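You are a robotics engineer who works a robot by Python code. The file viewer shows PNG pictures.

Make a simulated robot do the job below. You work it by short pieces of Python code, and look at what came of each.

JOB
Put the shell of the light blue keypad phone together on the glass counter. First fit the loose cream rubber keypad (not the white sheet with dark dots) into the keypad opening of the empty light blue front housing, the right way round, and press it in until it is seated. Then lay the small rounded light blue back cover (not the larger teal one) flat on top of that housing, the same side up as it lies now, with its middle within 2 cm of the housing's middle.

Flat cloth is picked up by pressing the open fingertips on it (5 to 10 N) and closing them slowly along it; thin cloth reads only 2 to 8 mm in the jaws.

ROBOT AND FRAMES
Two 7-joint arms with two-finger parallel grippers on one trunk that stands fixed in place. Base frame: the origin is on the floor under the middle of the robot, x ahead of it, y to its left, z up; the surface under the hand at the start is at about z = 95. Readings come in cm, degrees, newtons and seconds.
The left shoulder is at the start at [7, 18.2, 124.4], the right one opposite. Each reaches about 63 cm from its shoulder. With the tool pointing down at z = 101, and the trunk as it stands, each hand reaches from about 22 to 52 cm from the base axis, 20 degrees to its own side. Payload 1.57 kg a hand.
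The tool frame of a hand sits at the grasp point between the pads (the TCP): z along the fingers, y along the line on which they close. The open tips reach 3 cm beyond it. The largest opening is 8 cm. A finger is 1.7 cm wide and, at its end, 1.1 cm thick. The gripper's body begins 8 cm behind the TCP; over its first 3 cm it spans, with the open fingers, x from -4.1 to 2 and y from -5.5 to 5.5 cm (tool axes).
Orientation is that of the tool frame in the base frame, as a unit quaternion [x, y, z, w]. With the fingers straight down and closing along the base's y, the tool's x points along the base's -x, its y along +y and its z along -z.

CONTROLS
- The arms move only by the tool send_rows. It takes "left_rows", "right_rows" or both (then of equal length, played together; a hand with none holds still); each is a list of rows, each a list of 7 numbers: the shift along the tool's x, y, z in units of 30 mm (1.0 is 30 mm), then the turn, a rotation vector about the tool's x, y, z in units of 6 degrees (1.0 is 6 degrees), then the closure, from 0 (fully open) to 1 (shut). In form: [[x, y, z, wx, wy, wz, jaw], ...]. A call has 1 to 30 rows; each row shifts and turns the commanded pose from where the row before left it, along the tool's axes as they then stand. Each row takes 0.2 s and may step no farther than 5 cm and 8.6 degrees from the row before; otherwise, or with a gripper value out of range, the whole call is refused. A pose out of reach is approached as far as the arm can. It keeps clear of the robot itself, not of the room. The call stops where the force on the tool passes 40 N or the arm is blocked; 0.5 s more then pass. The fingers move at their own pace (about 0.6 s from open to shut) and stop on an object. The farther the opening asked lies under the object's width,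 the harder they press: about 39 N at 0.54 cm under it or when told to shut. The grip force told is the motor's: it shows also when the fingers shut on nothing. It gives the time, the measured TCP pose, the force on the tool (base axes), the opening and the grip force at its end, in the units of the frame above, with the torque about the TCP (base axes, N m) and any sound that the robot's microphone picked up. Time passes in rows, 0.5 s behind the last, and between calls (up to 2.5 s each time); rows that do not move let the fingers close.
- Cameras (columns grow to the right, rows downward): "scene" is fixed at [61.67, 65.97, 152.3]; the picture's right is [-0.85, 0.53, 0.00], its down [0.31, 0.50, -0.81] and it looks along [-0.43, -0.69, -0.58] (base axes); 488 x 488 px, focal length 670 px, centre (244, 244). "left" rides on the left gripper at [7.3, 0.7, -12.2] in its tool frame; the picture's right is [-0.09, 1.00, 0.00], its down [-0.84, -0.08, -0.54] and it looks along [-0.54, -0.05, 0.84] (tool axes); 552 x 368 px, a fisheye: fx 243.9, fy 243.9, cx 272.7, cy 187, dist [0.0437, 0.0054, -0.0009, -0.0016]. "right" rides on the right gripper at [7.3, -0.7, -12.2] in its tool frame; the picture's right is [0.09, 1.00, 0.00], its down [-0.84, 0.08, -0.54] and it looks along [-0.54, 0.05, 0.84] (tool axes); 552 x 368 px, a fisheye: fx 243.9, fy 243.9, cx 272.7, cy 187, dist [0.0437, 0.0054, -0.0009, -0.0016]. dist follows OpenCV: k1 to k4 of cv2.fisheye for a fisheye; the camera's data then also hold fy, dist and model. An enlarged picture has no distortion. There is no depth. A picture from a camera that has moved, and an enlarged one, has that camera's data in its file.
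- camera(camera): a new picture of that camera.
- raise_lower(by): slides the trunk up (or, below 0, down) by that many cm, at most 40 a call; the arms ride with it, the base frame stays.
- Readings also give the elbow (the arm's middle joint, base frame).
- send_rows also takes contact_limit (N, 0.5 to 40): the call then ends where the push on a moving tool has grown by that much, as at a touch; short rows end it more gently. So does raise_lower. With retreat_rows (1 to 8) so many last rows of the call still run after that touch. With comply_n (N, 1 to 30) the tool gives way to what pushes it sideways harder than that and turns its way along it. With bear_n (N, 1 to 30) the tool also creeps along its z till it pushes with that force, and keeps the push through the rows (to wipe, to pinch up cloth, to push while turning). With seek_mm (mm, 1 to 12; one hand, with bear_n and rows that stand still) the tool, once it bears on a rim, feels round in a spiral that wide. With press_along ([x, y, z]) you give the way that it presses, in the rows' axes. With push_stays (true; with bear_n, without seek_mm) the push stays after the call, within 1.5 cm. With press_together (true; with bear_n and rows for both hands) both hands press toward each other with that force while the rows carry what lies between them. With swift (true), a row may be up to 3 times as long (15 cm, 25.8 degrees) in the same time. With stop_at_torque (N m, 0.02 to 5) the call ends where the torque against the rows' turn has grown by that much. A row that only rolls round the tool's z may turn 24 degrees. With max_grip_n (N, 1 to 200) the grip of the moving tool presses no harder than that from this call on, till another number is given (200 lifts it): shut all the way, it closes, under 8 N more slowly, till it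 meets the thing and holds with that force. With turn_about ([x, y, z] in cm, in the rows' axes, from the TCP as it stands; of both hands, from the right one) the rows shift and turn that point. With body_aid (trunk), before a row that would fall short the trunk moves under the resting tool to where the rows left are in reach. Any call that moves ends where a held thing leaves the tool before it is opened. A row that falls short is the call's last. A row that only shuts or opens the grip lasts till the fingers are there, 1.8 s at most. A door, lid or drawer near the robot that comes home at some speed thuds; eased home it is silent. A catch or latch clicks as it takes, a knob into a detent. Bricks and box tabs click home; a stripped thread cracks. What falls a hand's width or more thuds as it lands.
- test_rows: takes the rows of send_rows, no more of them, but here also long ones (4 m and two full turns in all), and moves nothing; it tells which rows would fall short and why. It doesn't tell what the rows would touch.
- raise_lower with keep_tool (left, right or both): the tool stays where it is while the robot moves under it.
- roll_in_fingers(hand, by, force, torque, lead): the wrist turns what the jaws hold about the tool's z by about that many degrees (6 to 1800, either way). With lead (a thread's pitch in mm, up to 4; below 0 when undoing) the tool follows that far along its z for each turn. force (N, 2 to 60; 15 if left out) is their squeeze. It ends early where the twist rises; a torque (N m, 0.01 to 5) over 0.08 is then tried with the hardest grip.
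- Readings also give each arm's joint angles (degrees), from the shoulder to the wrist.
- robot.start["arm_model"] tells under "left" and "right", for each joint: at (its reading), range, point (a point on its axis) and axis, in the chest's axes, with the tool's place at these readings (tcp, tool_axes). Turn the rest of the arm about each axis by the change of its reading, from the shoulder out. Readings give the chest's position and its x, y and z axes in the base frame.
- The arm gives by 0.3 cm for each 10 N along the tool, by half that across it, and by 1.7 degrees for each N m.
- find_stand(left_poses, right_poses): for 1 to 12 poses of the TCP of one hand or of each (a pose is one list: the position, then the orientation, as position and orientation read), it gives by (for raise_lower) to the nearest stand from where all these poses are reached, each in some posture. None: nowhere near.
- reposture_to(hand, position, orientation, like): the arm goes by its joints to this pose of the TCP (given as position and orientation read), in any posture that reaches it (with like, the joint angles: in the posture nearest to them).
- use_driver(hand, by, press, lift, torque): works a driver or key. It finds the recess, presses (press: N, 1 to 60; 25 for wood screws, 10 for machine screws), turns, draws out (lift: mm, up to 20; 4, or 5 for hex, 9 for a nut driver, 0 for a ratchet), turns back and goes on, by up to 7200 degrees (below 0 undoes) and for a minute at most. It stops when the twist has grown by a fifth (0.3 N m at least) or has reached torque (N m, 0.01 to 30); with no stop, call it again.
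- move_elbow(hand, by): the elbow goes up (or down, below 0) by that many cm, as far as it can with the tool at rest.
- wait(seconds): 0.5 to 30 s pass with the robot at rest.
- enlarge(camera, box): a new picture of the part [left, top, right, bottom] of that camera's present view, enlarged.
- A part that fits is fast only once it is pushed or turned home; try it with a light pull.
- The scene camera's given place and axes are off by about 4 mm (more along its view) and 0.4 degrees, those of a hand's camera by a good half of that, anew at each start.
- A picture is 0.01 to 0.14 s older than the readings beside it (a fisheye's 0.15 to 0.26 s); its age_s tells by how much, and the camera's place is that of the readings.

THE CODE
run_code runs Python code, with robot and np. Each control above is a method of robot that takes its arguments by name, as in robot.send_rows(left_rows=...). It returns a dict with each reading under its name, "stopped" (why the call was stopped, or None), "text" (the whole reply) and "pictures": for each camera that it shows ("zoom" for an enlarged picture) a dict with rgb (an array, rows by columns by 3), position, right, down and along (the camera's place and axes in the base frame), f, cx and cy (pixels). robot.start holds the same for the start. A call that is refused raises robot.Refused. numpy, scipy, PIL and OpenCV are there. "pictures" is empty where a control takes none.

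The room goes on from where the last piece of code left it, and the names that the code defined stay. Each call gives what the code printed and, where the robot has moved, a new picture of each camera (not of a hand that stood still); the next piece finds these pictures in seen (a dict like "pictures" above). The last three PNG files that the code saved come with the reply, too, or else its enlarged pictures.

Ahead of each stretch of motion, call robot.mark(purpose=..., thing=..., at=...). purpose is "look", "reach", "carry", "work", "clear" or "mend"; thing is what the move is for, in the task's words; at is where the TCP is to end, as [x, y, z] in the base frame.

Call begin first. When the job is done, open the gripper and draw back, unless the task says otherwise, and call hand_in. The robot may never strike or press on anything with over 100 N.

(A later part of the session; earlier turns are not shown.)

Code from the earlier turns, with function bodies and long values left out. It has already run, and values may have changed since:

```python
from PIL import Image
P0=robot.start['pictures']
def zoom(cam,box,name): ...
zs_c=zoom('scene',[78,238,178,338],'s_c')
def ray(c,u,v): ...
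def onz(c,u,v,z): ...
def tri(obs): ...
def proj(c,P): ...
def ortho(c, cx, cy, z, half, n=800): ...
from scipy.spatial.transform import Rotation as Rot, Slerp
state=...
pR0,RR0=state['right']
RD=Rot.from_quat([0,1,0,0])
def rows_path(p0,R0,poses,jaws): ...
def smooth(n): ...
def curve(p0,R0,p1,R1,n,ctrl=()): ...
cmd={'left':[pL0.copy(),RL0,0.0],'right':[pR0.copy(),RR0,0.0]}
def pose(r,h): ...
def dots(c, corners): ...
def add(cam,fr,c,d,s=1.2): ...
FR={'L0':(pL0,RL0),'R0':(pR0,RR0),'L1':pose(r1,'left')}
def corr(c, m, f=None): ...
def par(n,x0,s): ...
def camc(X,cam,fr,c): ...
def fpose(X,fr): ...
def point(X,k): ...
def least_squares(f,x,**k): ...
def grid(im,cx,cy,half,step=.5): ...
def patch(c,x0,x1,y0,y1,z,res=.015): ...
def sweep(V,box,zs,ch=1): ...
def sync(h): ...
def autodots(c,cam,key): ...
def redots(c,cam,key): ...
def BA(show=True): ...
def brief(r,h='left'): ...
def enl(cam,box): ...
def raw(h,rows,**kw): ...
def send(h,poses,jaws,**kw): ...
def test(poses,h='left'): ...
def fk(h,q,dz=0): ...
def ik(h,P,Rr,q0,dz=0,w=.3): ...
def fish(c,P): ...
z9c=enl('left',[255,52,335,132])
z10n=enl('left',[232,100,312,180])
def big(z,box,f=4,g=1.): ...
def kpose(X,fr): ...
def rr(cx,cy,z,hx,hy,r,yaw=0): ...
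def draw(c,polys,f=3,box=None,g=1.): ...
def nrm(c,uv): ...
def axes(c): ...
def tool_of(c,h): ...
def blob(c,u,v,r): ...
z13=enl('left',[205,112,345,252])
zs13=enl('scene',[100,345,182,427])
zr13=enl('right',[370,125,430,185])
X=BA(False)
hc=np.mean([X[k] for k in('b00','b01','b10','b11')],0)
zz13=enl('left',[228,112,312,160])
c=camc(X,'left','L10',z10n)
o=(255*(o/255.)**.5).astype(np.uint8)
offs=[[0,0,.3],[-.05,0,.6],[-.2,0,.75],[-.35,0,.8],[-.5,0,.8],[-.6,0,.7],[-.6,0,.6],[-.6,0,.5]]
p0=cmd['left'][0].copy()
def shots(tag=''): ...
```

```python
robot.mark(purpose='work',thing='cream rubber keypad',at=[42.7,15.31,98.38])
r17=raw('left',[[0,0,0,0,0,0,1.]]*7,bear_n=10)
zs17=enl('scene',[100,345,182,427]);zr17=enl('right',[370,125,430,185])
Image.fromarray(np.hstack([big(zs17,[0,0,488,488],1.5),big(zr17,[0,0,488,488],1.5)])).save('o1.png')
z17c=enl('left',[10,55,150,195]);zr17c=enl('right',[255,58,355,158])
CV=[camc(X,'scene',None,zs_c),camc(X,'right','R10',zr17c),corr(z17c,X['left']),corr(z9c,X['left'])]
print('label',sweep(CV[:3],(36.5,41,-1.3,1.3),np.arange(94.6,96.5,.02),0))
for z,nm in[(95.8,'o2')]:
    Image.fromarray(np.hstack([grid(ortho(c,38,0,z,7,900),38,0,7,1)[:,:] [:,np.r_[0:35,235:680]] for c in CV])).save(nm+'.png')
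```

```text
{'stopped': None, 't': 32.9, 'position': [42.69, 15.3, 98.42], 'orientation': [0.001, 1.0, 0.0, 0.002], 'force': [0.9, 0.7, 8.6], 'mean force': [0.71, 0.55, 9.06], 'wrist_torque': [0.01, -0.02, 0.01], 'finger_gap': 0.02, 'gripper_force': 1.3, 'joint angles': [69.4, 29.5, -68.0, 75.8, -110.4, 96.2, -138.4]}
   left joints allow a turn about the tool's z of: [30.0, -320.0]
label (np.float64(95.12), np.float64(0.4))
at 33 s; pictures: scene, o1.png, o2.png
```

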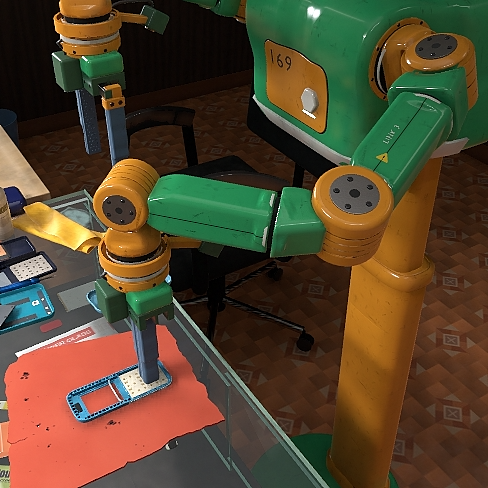

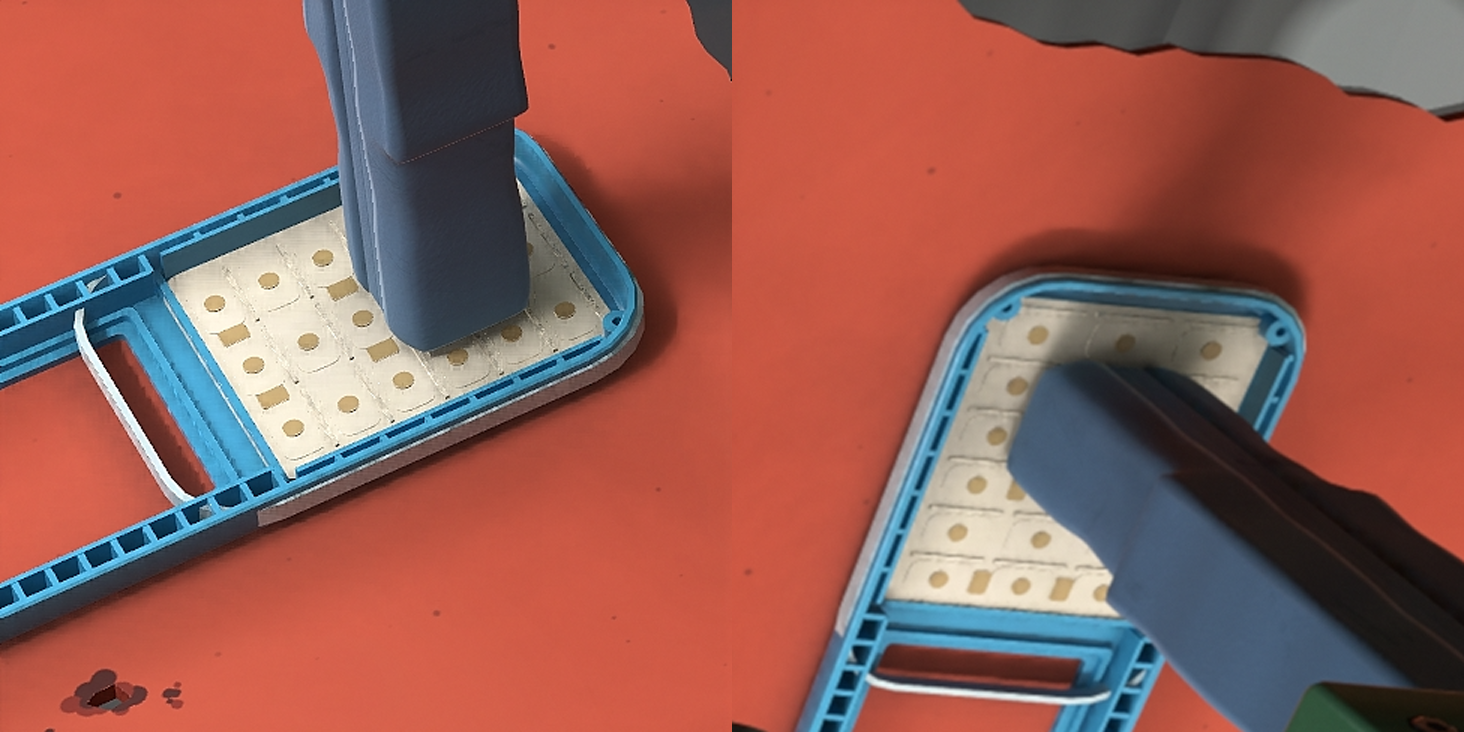

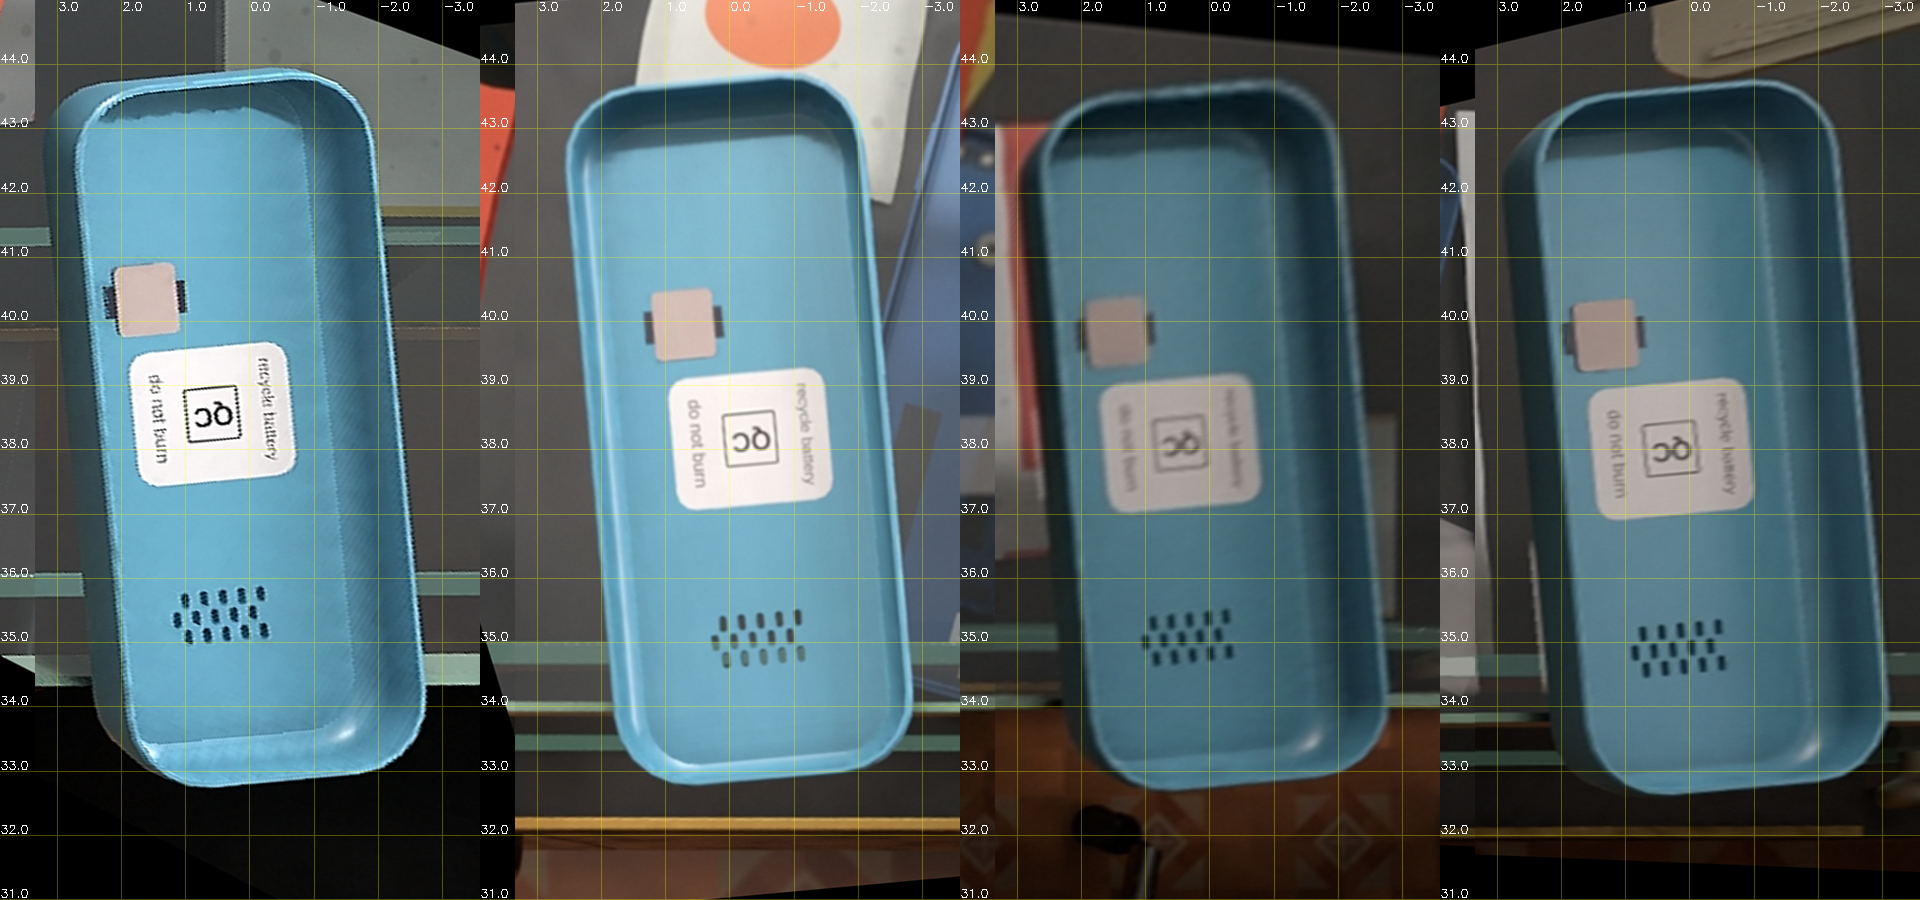

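```python
print('bottle tip',tri([(P0['right'],111,223),(P0['left'],74,272)]),'base',onz(P0['right'],153,170,95))
sync('left');cmd['left'][1]=RD;p0=cmd['left'][0].copy()
RC=Rot.from_euler('z',5,degrees=True)*RD
CP=np.array([38.3,-.1,100.6])
pl=curve(p0,RD,CP,RC,14,ctrl=[p0+[0,0,6.5],CP+[0,1,4]]);pl+=[pl[-1]]
jl=[1,1]+list(np.linspace(.9,.2,7))+[.2]*6
pr=curve(pR0,RR0,[33,-23,117],RR0,12);pr+=[pr[-1]]*3
rowsL=rows_path(p0,RD,pl,jl);rowsR=rows_path(pR0,RR0,pr,[0]*15)
print(np.array([a[0] for a in pl])[:5])
print(robot.test_rows(left_rows=rowsL,right_rows=rowsR)['text'])
full=pl+[(CP-[0,0,2.3],RC),(CP+[0,0,1],RC),(np.array([46.2,15.4,102]),RD),(np.array([46.2,15.4,98.8]),RD)]
print(robot.test_rows(left_rows=rows_path(p0,RD,full,jl+[.2]*4),right_rows=rowsR+[[0]*7]*4)['text'])
```

```text
bottle tip (array([ 49.978, -23.012, 107.196]), [0.21, 0.21]) base [ 49.456 -22.093  95.   ]
[[ 42.675  15.25   99.068]
 [ 42.598  14.998  99.948]
 [ 42.417  14.402 100.919]
 [ 42.105  13.371 101.849]
 [ 41.66   11.892 102.627]]
every row is in reach
every row is in reach
at 33 s; pictures: scene
```

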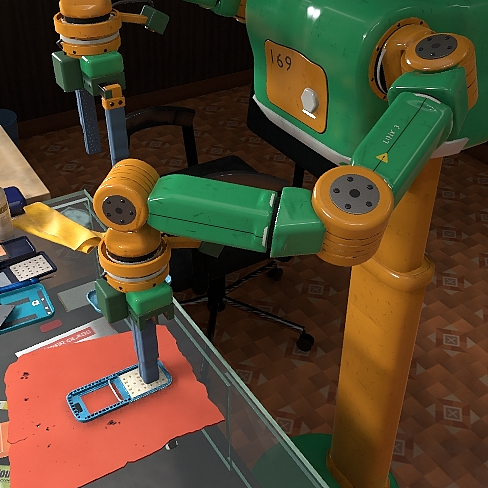

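```python
robot.mark(purpose='reach',thing='small rounded light blue back cover',at=CP.tolist())
r18=robot.send_rows(left_rows=rowsL,right_rows=rowsR);brief(r18);print(r18['right_position'])
state['left']=pose(r18,'left');cmd['left'][2]=.2;sync('left')
z18=enl('left',[190,55,355,220]);z18h=enl('left',[385,115,475,205]);zs18=enl('scene',[58,330,182,454])
c=corr(z18,X['left'])
Image.fromarray(grid(ortho(c,38.3,0,95.8,6.5,900),38.3,0,6.5,1)).save('o1.png')
Image.fromarray(big(z18h,[0,0,552,552],1.6)).save('o2.png');Image.fromarray(big(zs18,[0,0,488,488],2)).save('o3.png')
print(tool_of(z18,'left')[0])
```

```text
{'stopped': None, 't': 37.0, 'position': [38.25, -0.06, 100.33], 'orientation': [-0.044, 0.999, 0.002, 0.001], 'force': [0.0, 0.2, -0.8], 'wrist_torque': [0.01, -0.02, 0.01], 'finger_gap': 6.4, 'gripper_force': 0.1, 'joint angles': [74.3, 4.3, -75.0, 75.3, -109.0, 98.9, -107.5]}
   left joints allow a turn about the tool's z of: [60.0, -280.0]
   right joints allow a turn about the tool's z of: [320.0, -40.0]
[32.9, -23.06, 117.08]
[ 38.293  -0.165 100.257]
at 37 s; pictures: scene, right, left, o1.png, o2.png, o3.png
```

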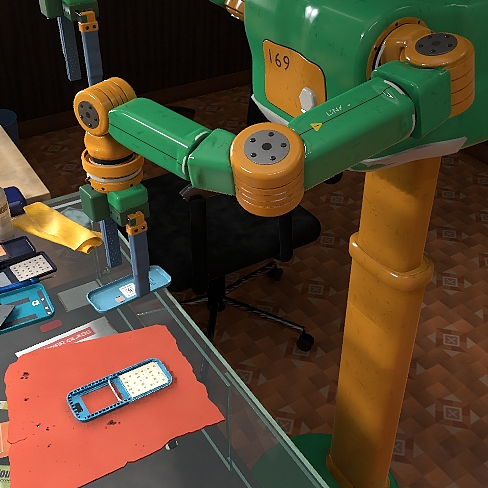

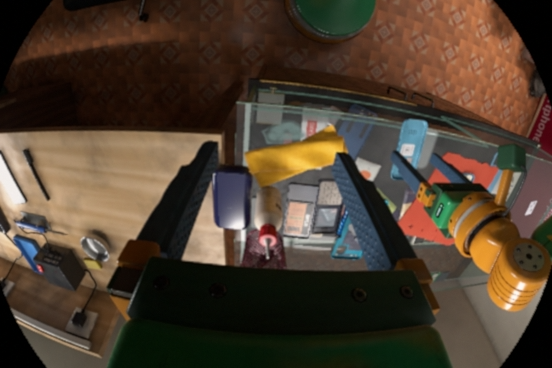

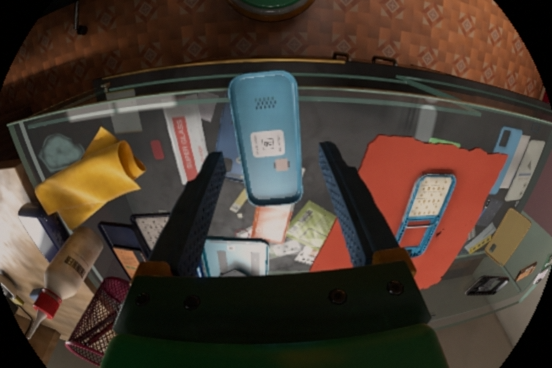

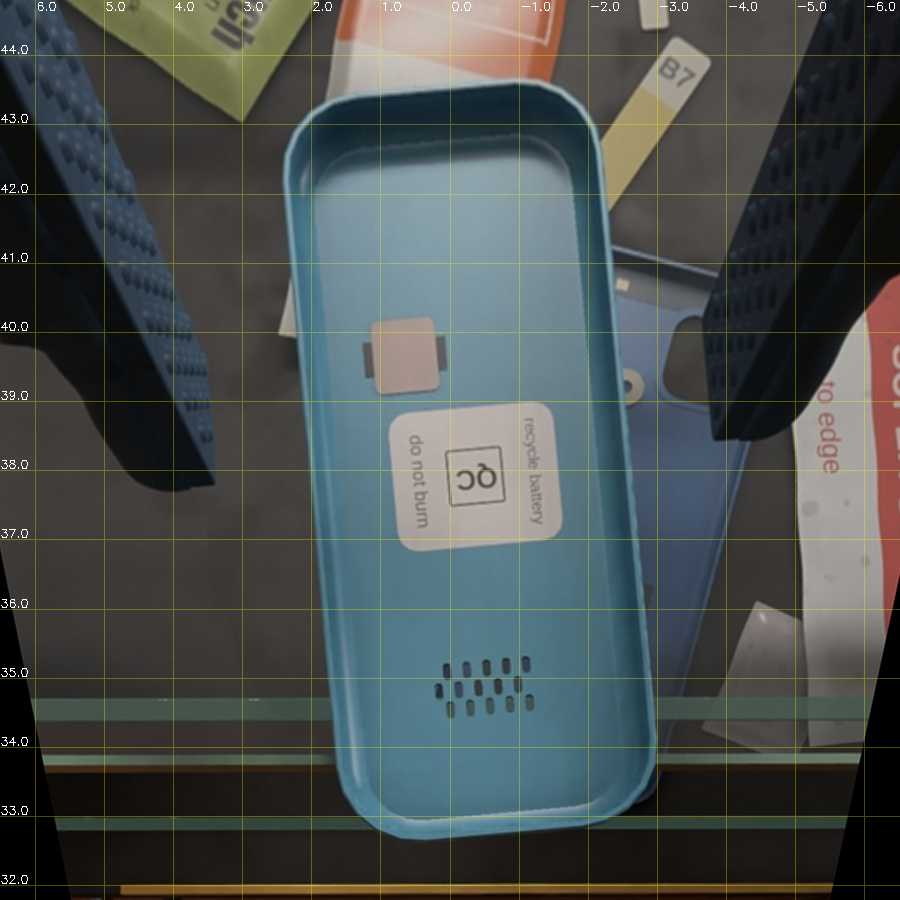

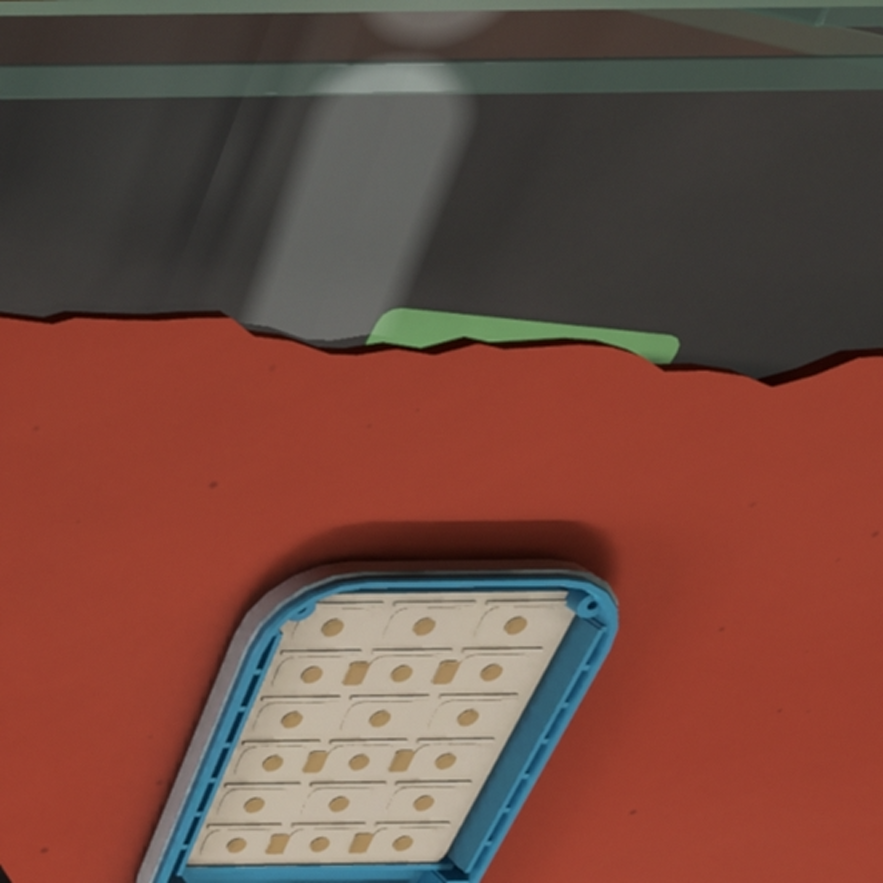

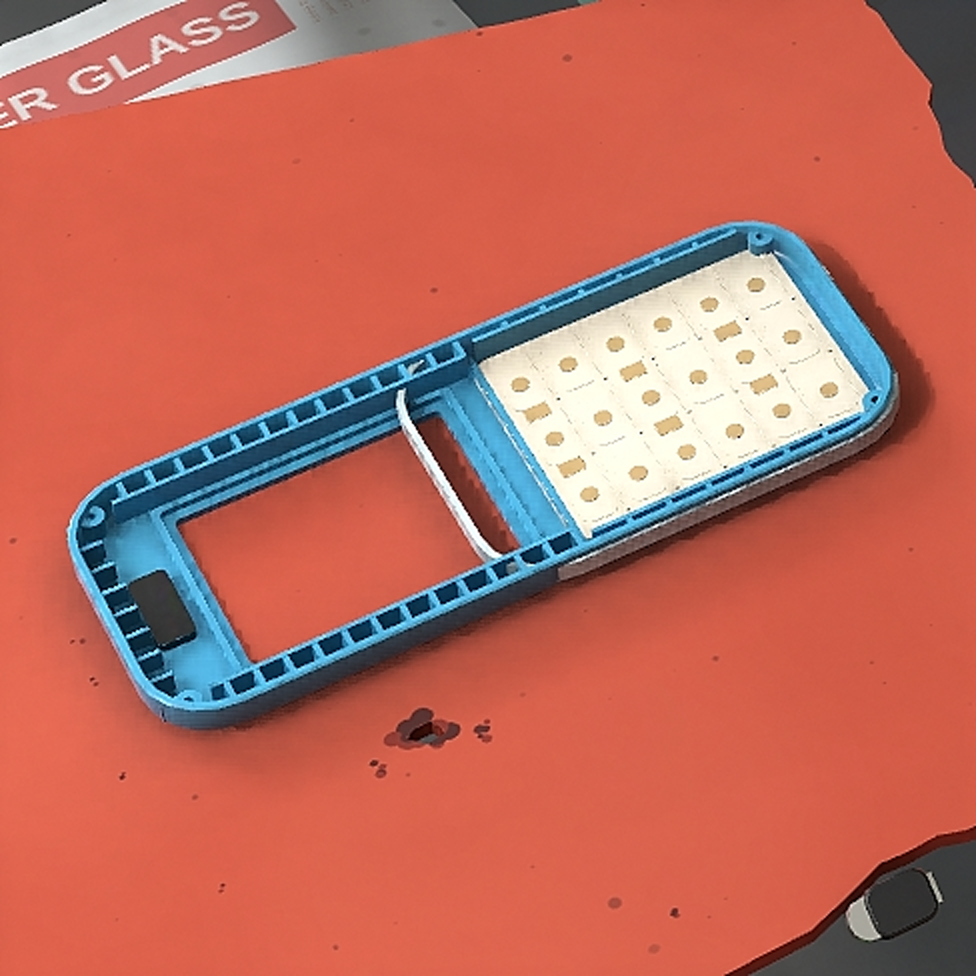

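```python
cmd['left'][1]=RC;p0=cmd['left'][0].copy();G=np.array([p0[0]-.07,p0[1]-.1,98.36])
robot.mark(purpose='reach',thing='small rounded light blue back cover',at=G.tolist())
r19=send('left',curve(p0,RC,G,RC,5),[.2,.25,.29,.29,.29],contact_limit=3)
if not r19['stopped']:
    r20=send('left',[(G,RC)]*3,[.42,.5,.5],max_grip_n=9)
z20=enl('left',[180,50,365,235]);zs20=enl('scene',[78,238,178,338])
Image.fromarray(big(z20,[0,0,552,552],1.6,.8)).save('o1.png');Image.fromarray(big(zs20,[0,0,488,488],2)).save('o2.png')
```

```text
{'stopped': None, 't': 38.4, 'position': [38.16, -0.07, 98.38], 'orientation': [-0.045, 0.999, 0.0, 0.002], 'force': [0.6, 1.0, -0.1], 'wrist_torque': [0.0, 0.04, -0.02], 'finger_gap': 5.81, 'gripper_force': 0.1, 'joint angles': [72.0, 4.5, -76.8, 74.7, -110.9, 96.0, -107.9]}
   left joints allow a turn about the tool's z of: [60.0, -290.0]
{'stopped': None, 't': 39.8, 'position': [38.13, -0.09, 98.33], 'orientation': [-0.043, 0.999, 0.001, -0.002], 'force': [-0.6, -0.5, 0.2], 'mean force': [0.13, -0.18, 0.05], 'wrist_torque': [-0.02, 0.02, 0.0], 'finger_gap': 4.64, 'gripper_force': 10.0, 'joint angles': [72.0, 4.3, -76.7, 74.1, -110.5, 96.0, -108.4]}
   left joints allow a turn about the tool's z of: [60.0, -290.0]
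at 40 s; pictures: scene, left, o1.png, o2.png
```

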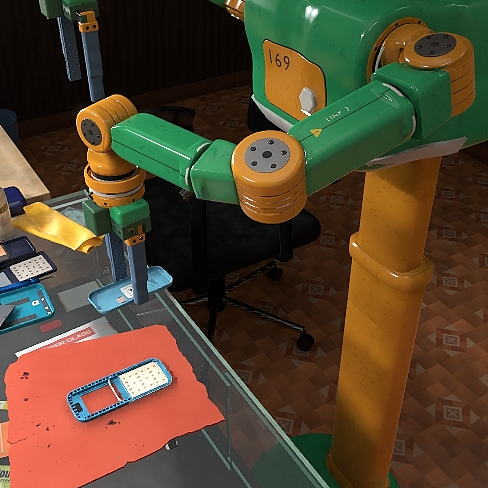

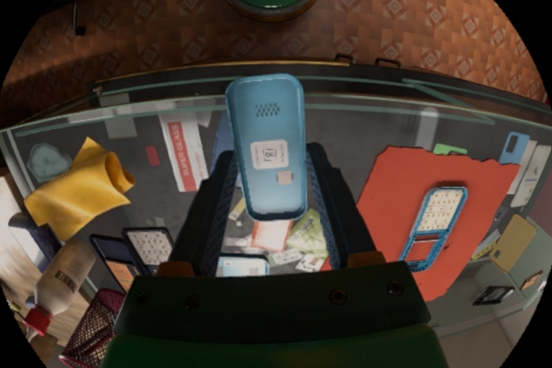

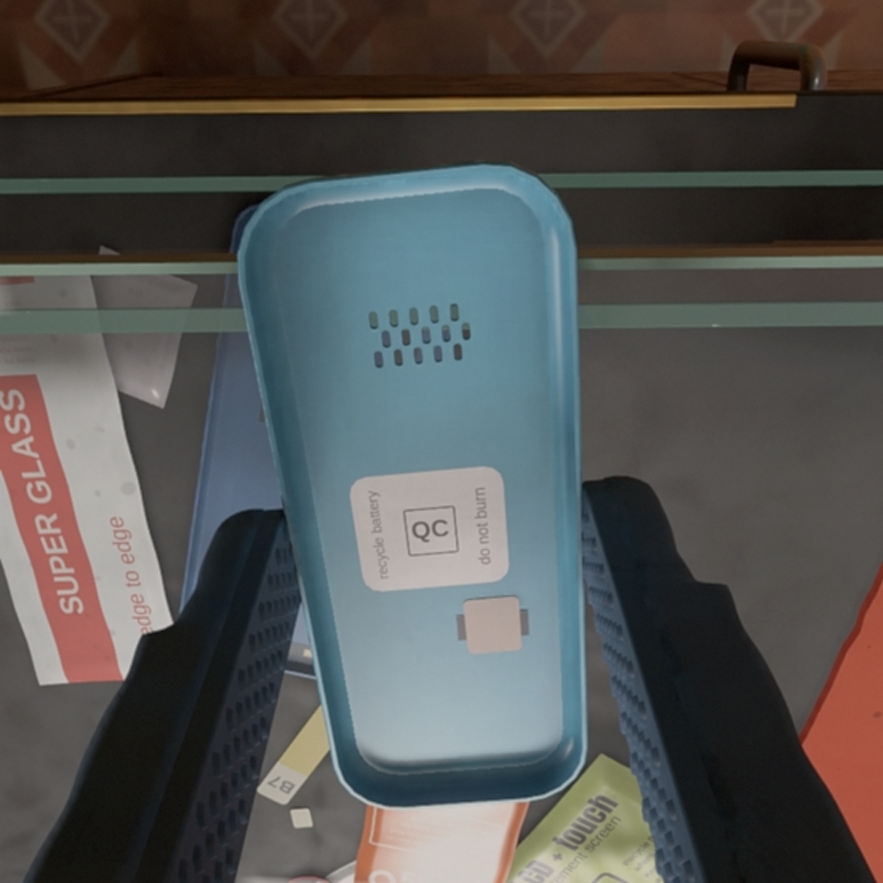

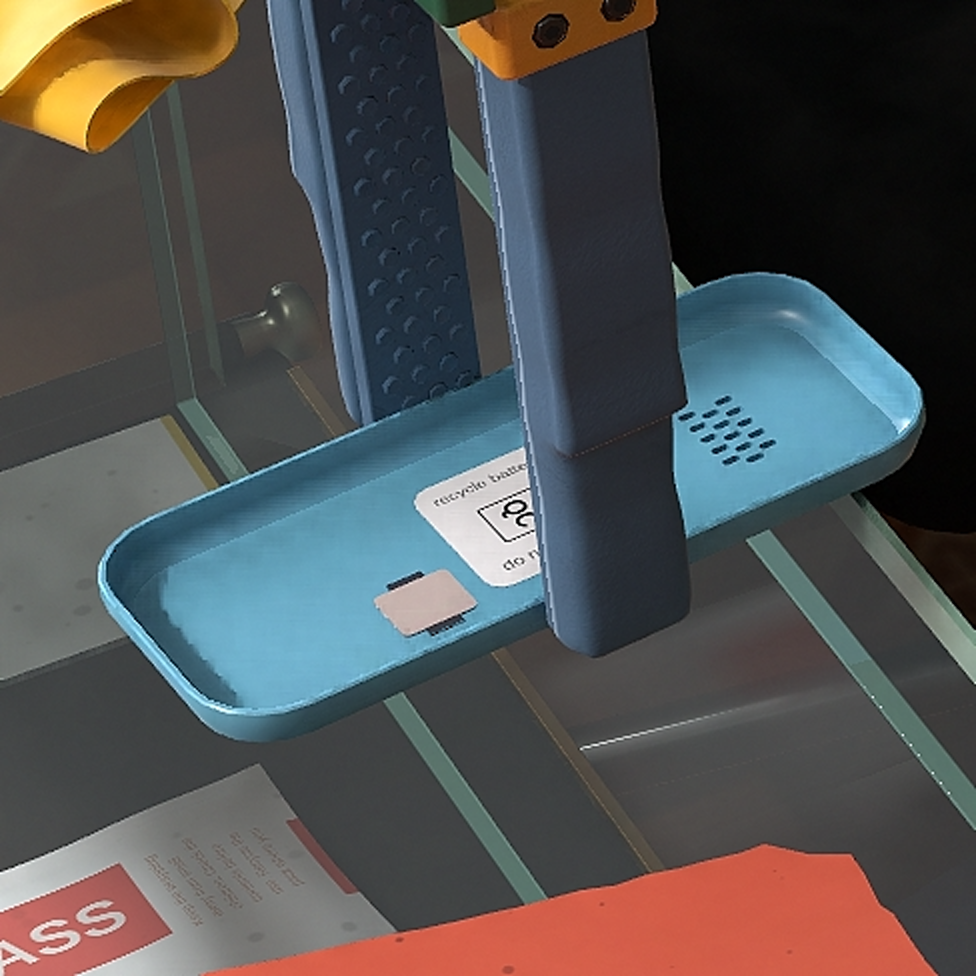

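```python
T=np.array([46.12,15.38,99.65])
robot.mark(purpose='carry',thing='small rounded light blue back cover',at=[46.12,15.38,99.0])
path=curve(G,RC,T,RD,14,ctrl=[G+[0,0,5.5],T+[-.3,-.6,4]]);path+=[path[-1]]*2
r21=send('left',path,.5)
z21=enl('left',[180,50,365,235]);zs21=enl('scene',[58,330,182,454])
Image.fromarray(big(z21,[0,0,552,552],2,.7)).save('o1.png');Image.fromarray(big(zs21,[0,0,488,488],2)).save('o2.png')
```

```text
{'stopped': None, 't': 43.5, 'position': [46.19, 15.46, 99.58], 'orientation': [-0.003, 1.0, 0.001, 0.0], 'force': [0.5, 0.0, 0.7], 'mean force': [0.07, -0.17, 0.17], 'wrist_torque': [0.01, -0.02, 0.02], 'finger_gap': 4.64, 'gripper_force': 10.1, 'joint angles': [77.3, 22.2, -74.0, 56.7, -106.0, 92.6, -147.2]}
   left joints allow a turn about the tool's z of: [20.0, -330.0]
at 44 s; pictures: scene, left, o1.png, o2.png
```

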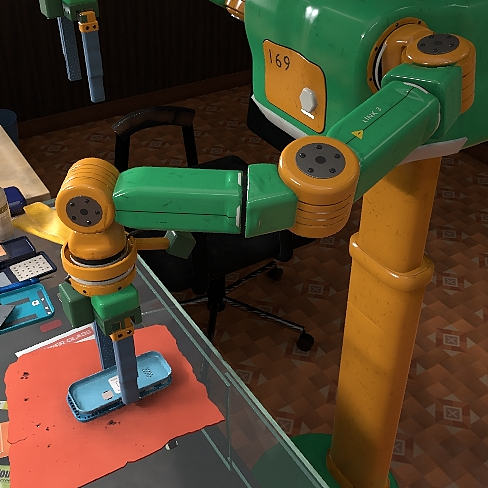

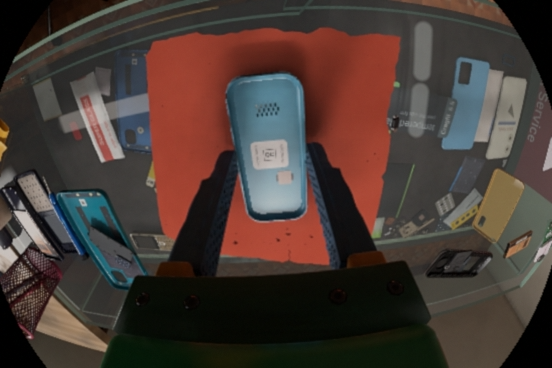

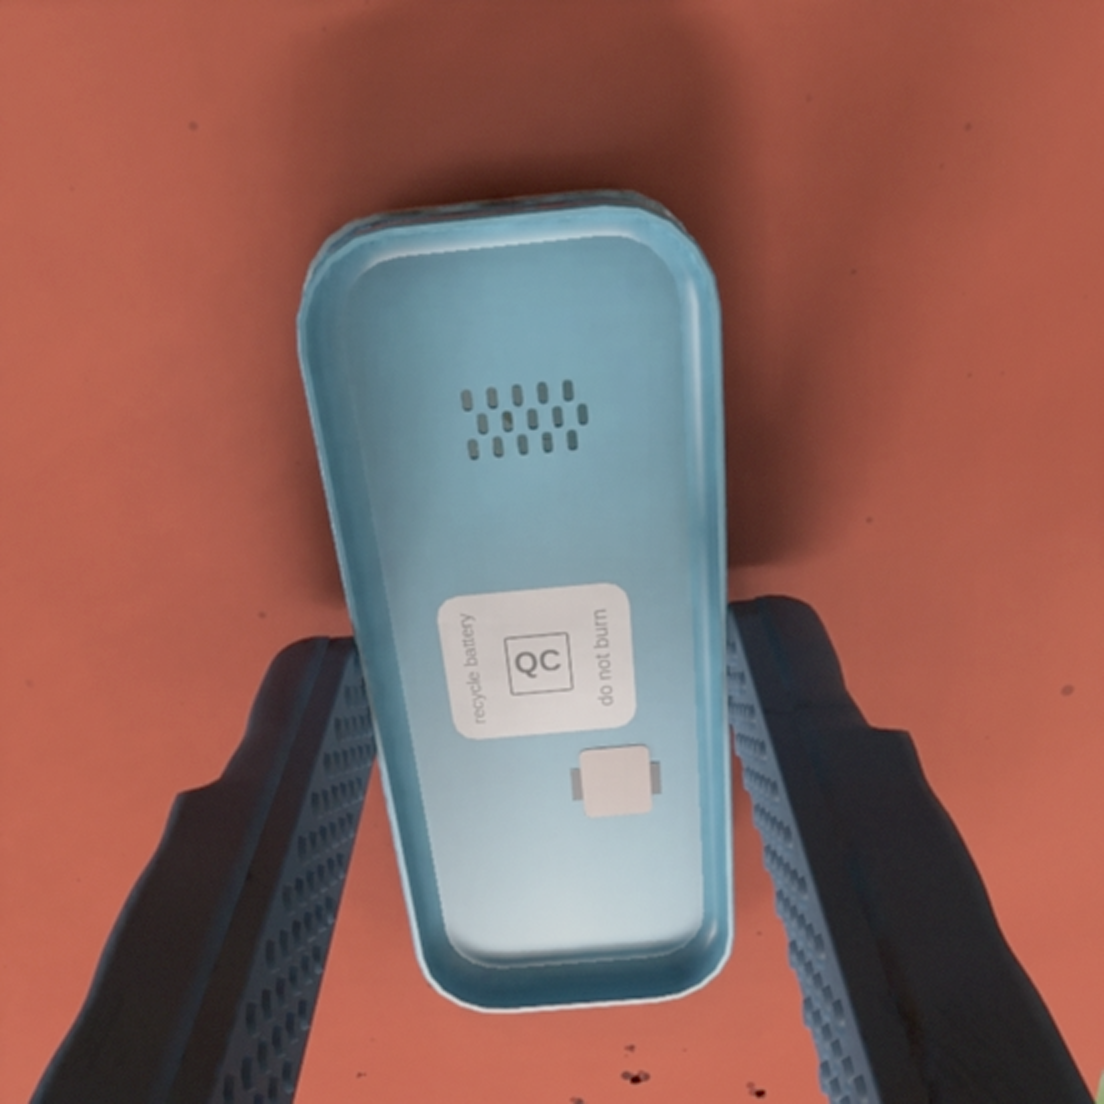

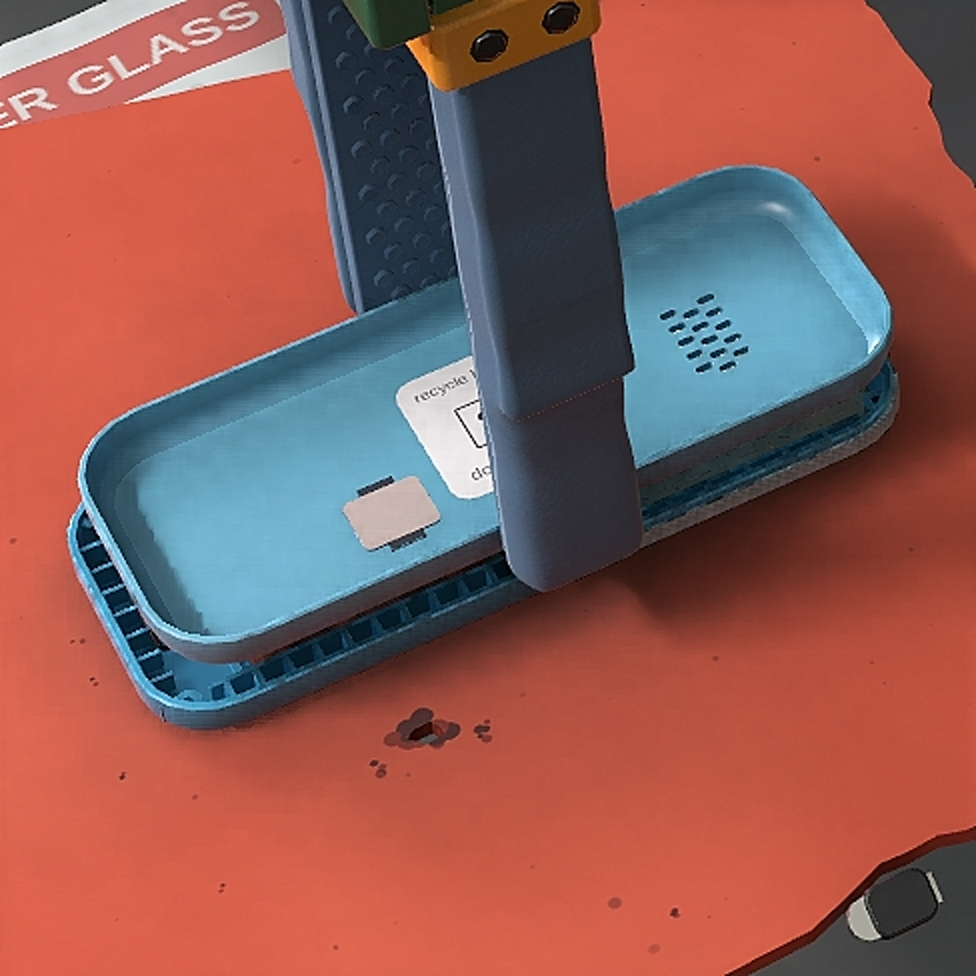

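```python
cs=camc(X,'scene',None,zs21);cl=corr(z21,X['left'])
# register left picture on mat specks seen by the scene camera
zm=X['stain'][2]
for a,b in[((567,58),(193,126)),((715,658),(1067,690)),((434,290),(262,615))]:
    print(onz(cs,a[0]/2,a[1]/2,zm)-onz(cl,b[0]/2,b[1]/2,zm))
d=np.mean([onz(cs,a[0]/2,a[1]/2,zm)-onz(cl,b[0]/2,b[1]/2,zm) for a,b in[((567,58),(193,126)),((715,658),(1067,690)),((434,290),(262,615))]],0)
cl['position']=cl['position']+d
print(tri([(cs,391/2,514/2),(cl,616/2,781/2)]),tri([(cs,705/2,298/2),(cl,467/2,400/2)]),hc)
pol=[(rr(hc[0],hc[1],96.95,5.5,2.34,1.15),(255,255,0))]
Image.fromarray(np.hstack([draw(cs,pol,2)[0:976],draw(cl,pol,2,[120,50,400,538],.7)])).save('o1.png')
```

```text
[ 2.331 -3.928  0.   ]
[-2.717 -2.904  0.   ]
[0.053 0.038 0.   ]
(array([48.038, 14.472, 94.969]), [0.65, 0.65]) (array([42.414, 12.796, 94.552]), [0.57, 0.57]) [46.249 15.431 95.631]
at 44 s; pictures: o1.png
```

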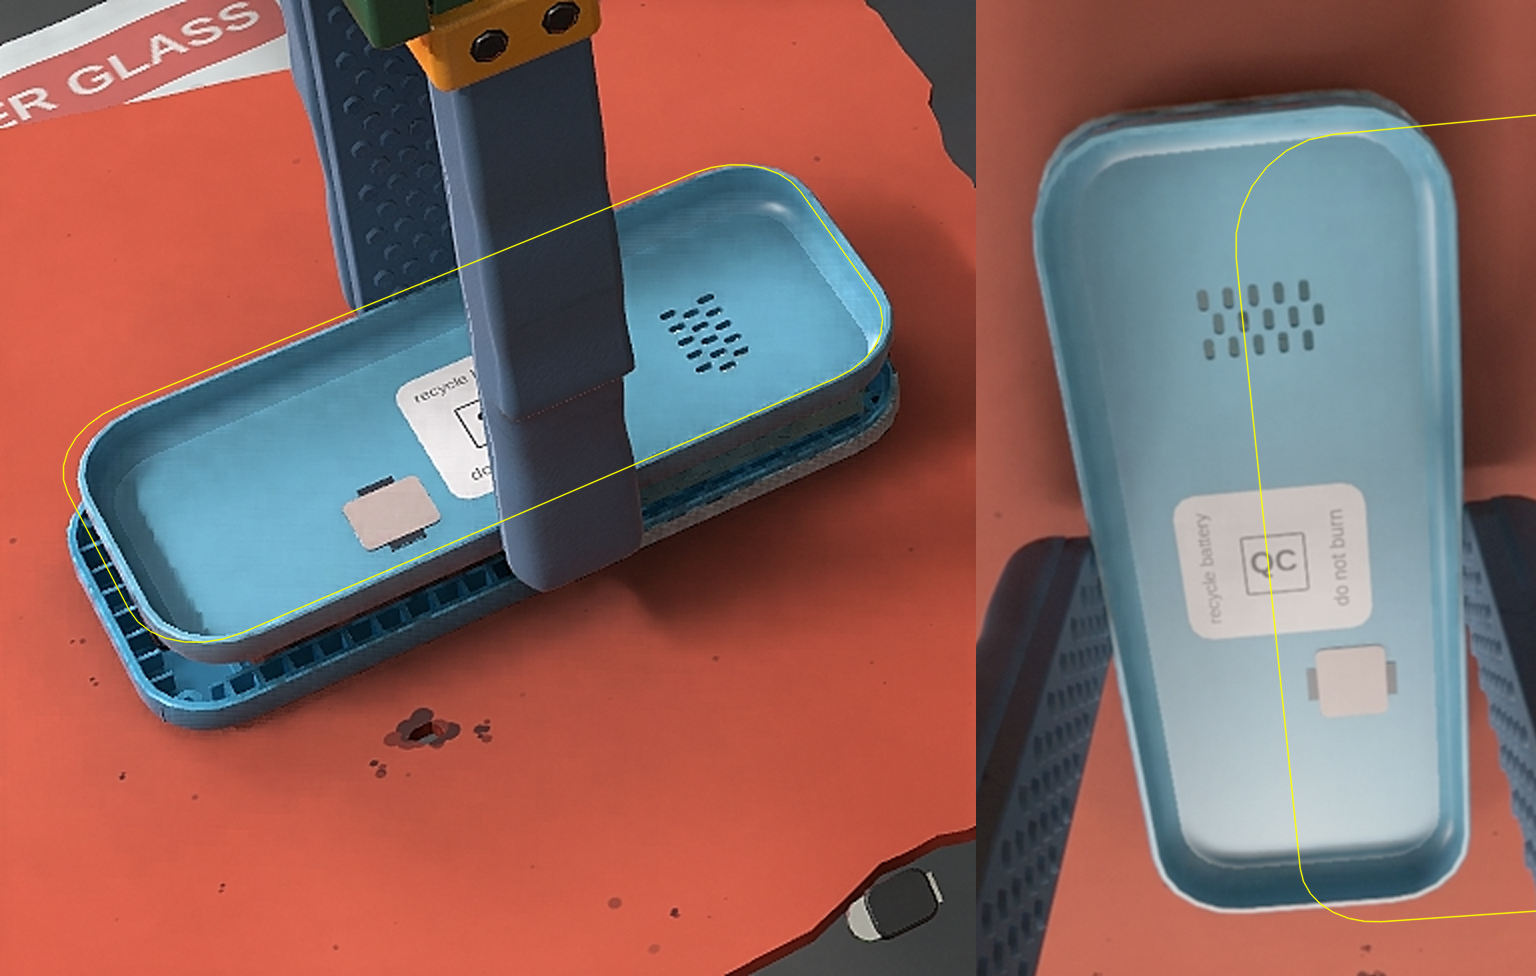

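```python
cl=corr(z21,X['left'])
for a,b in[((817,158),(193,126)),((715,658),(870,520)),((434,290),(262,615))]:
    print(onz(cs,a[0]/2,a[1]/2,zm)-onz(cl,b[0]/2,b[1]/2,zm))
cl['position']=cl['position']+[.053,.038,0]
print(tri([(cs,391/2,514/2),(cl,616/2,781/2)]),tri([(cs,705/2,298/2),(cl,467/2,400/2)]),hc)
pol=[(rr(hc[0]-.15,hc[1]+.03,96.93,5.46,2.34,1.15,.4),(255,255,0))]
Image.fromarray(np.hstack([draw(cs,pol,2)[0:976],draw(cl,pol,2,[120,50,400,538],.7)])).save('o1.png')
```

```text
[-0.006  0.019  0.   ]
[0.069 0.051 0.   ]
[0.053 0.038 0.   ]
(array([47.989, 16.347, 96.346]), [0.01, 0.01]) (array([42.626, 14.921, 96.384]), [0.0, 0.0]) [46.249 15.431 95.631]
at 44 s; pictures: o1.png
```

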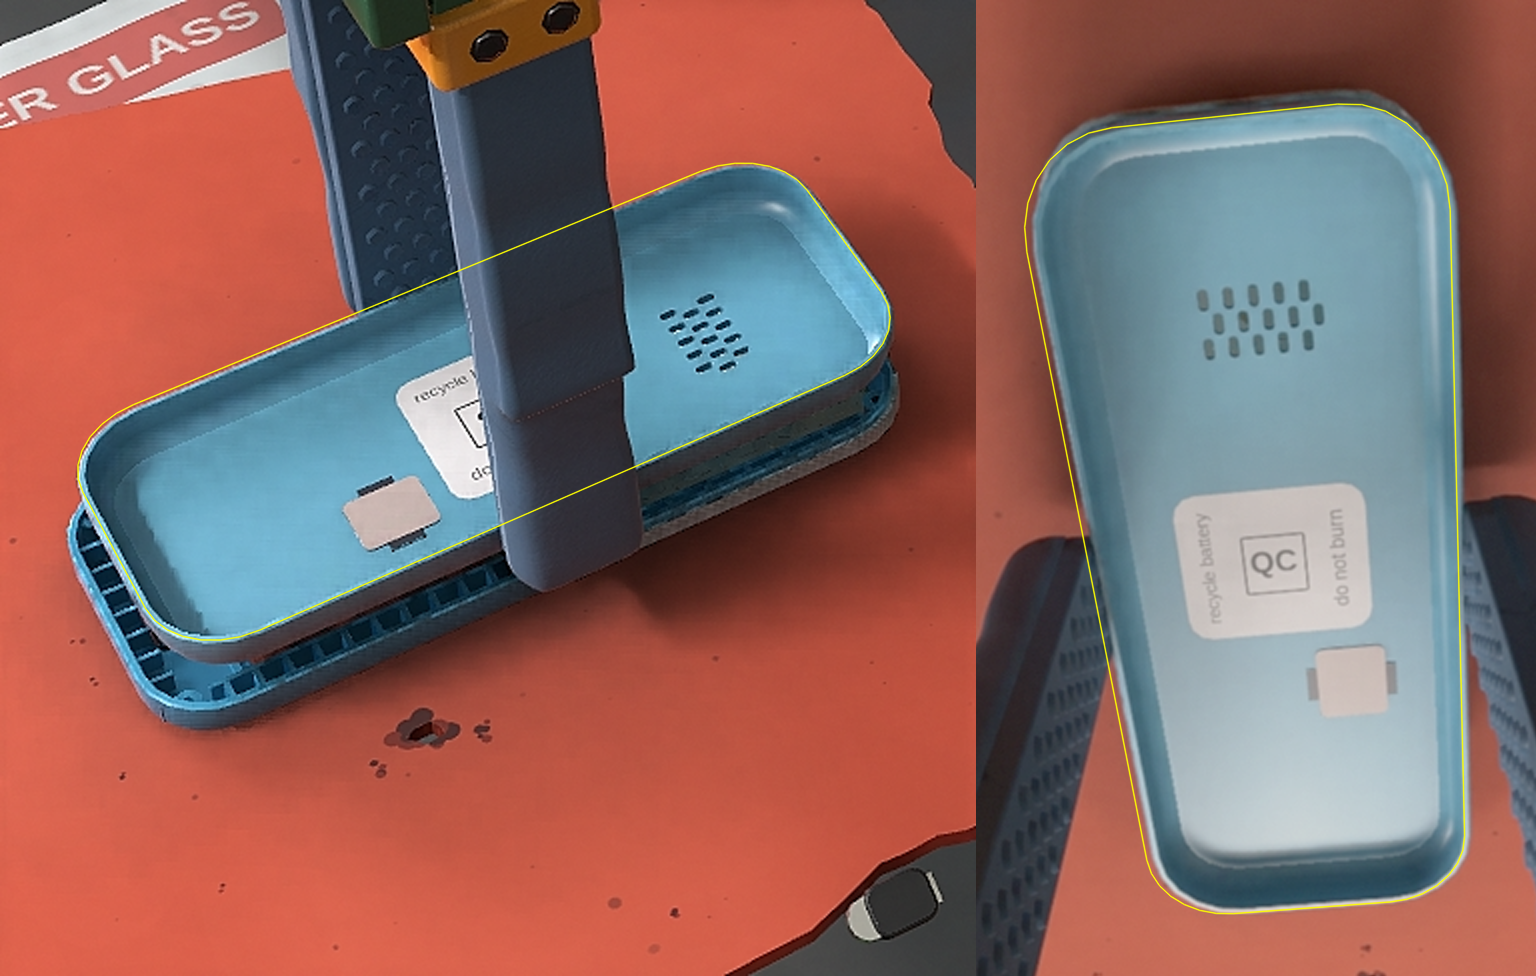

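```python
p0=cmd['left'][0].copy();RF=Rot.from_euler('z',-.3,degrees=True)*RD
dz=np.cumsum([.12,.12,.1]+[.045]*16)
poses=[(p0+np.array([.15,-.08,0])*min(1,(i+1)/3)-[0,0,d],RF) for i,d in enumerate(dz)]
r22=send('left',poses,.5,contact_limit=2.0)
z22=enl('left',[180,50,365,235]);zs22=enl('scene',[58,330,182,454])
Image.fromarray(big(z22,[0,0,552,552],2,.7)).save('o1.png');Image.fromarray(big(zs22,[0,0,488,488],2)).save('o2.png')
```

```text
{'stopped': "stopped in row 8 (left hand): the force on the tool changed by as much as was asked; the commanded pose now lies on the row's line, as far along as the tool got", 't': 45.6, 'position': [46.38, 15.31, 99.12], 'orientation': [0.002, 1.0, 0.001, -0.002], 'force': [0.0, -1.4, 0.9], 'wrist_torque': [0.04, -0.03, 0.0], 'finger_gap': 4.64, 'gripper_force': 10.2, 'joint angles': [77.0, 21.0, -74.4, 54.5, -106.2, 91.7, -148.6]}
   left joints allow a turn about the tool's z of: [20.0, -330.0]
at 46 s; pictures: scene, left, o1.png, o2.png
```

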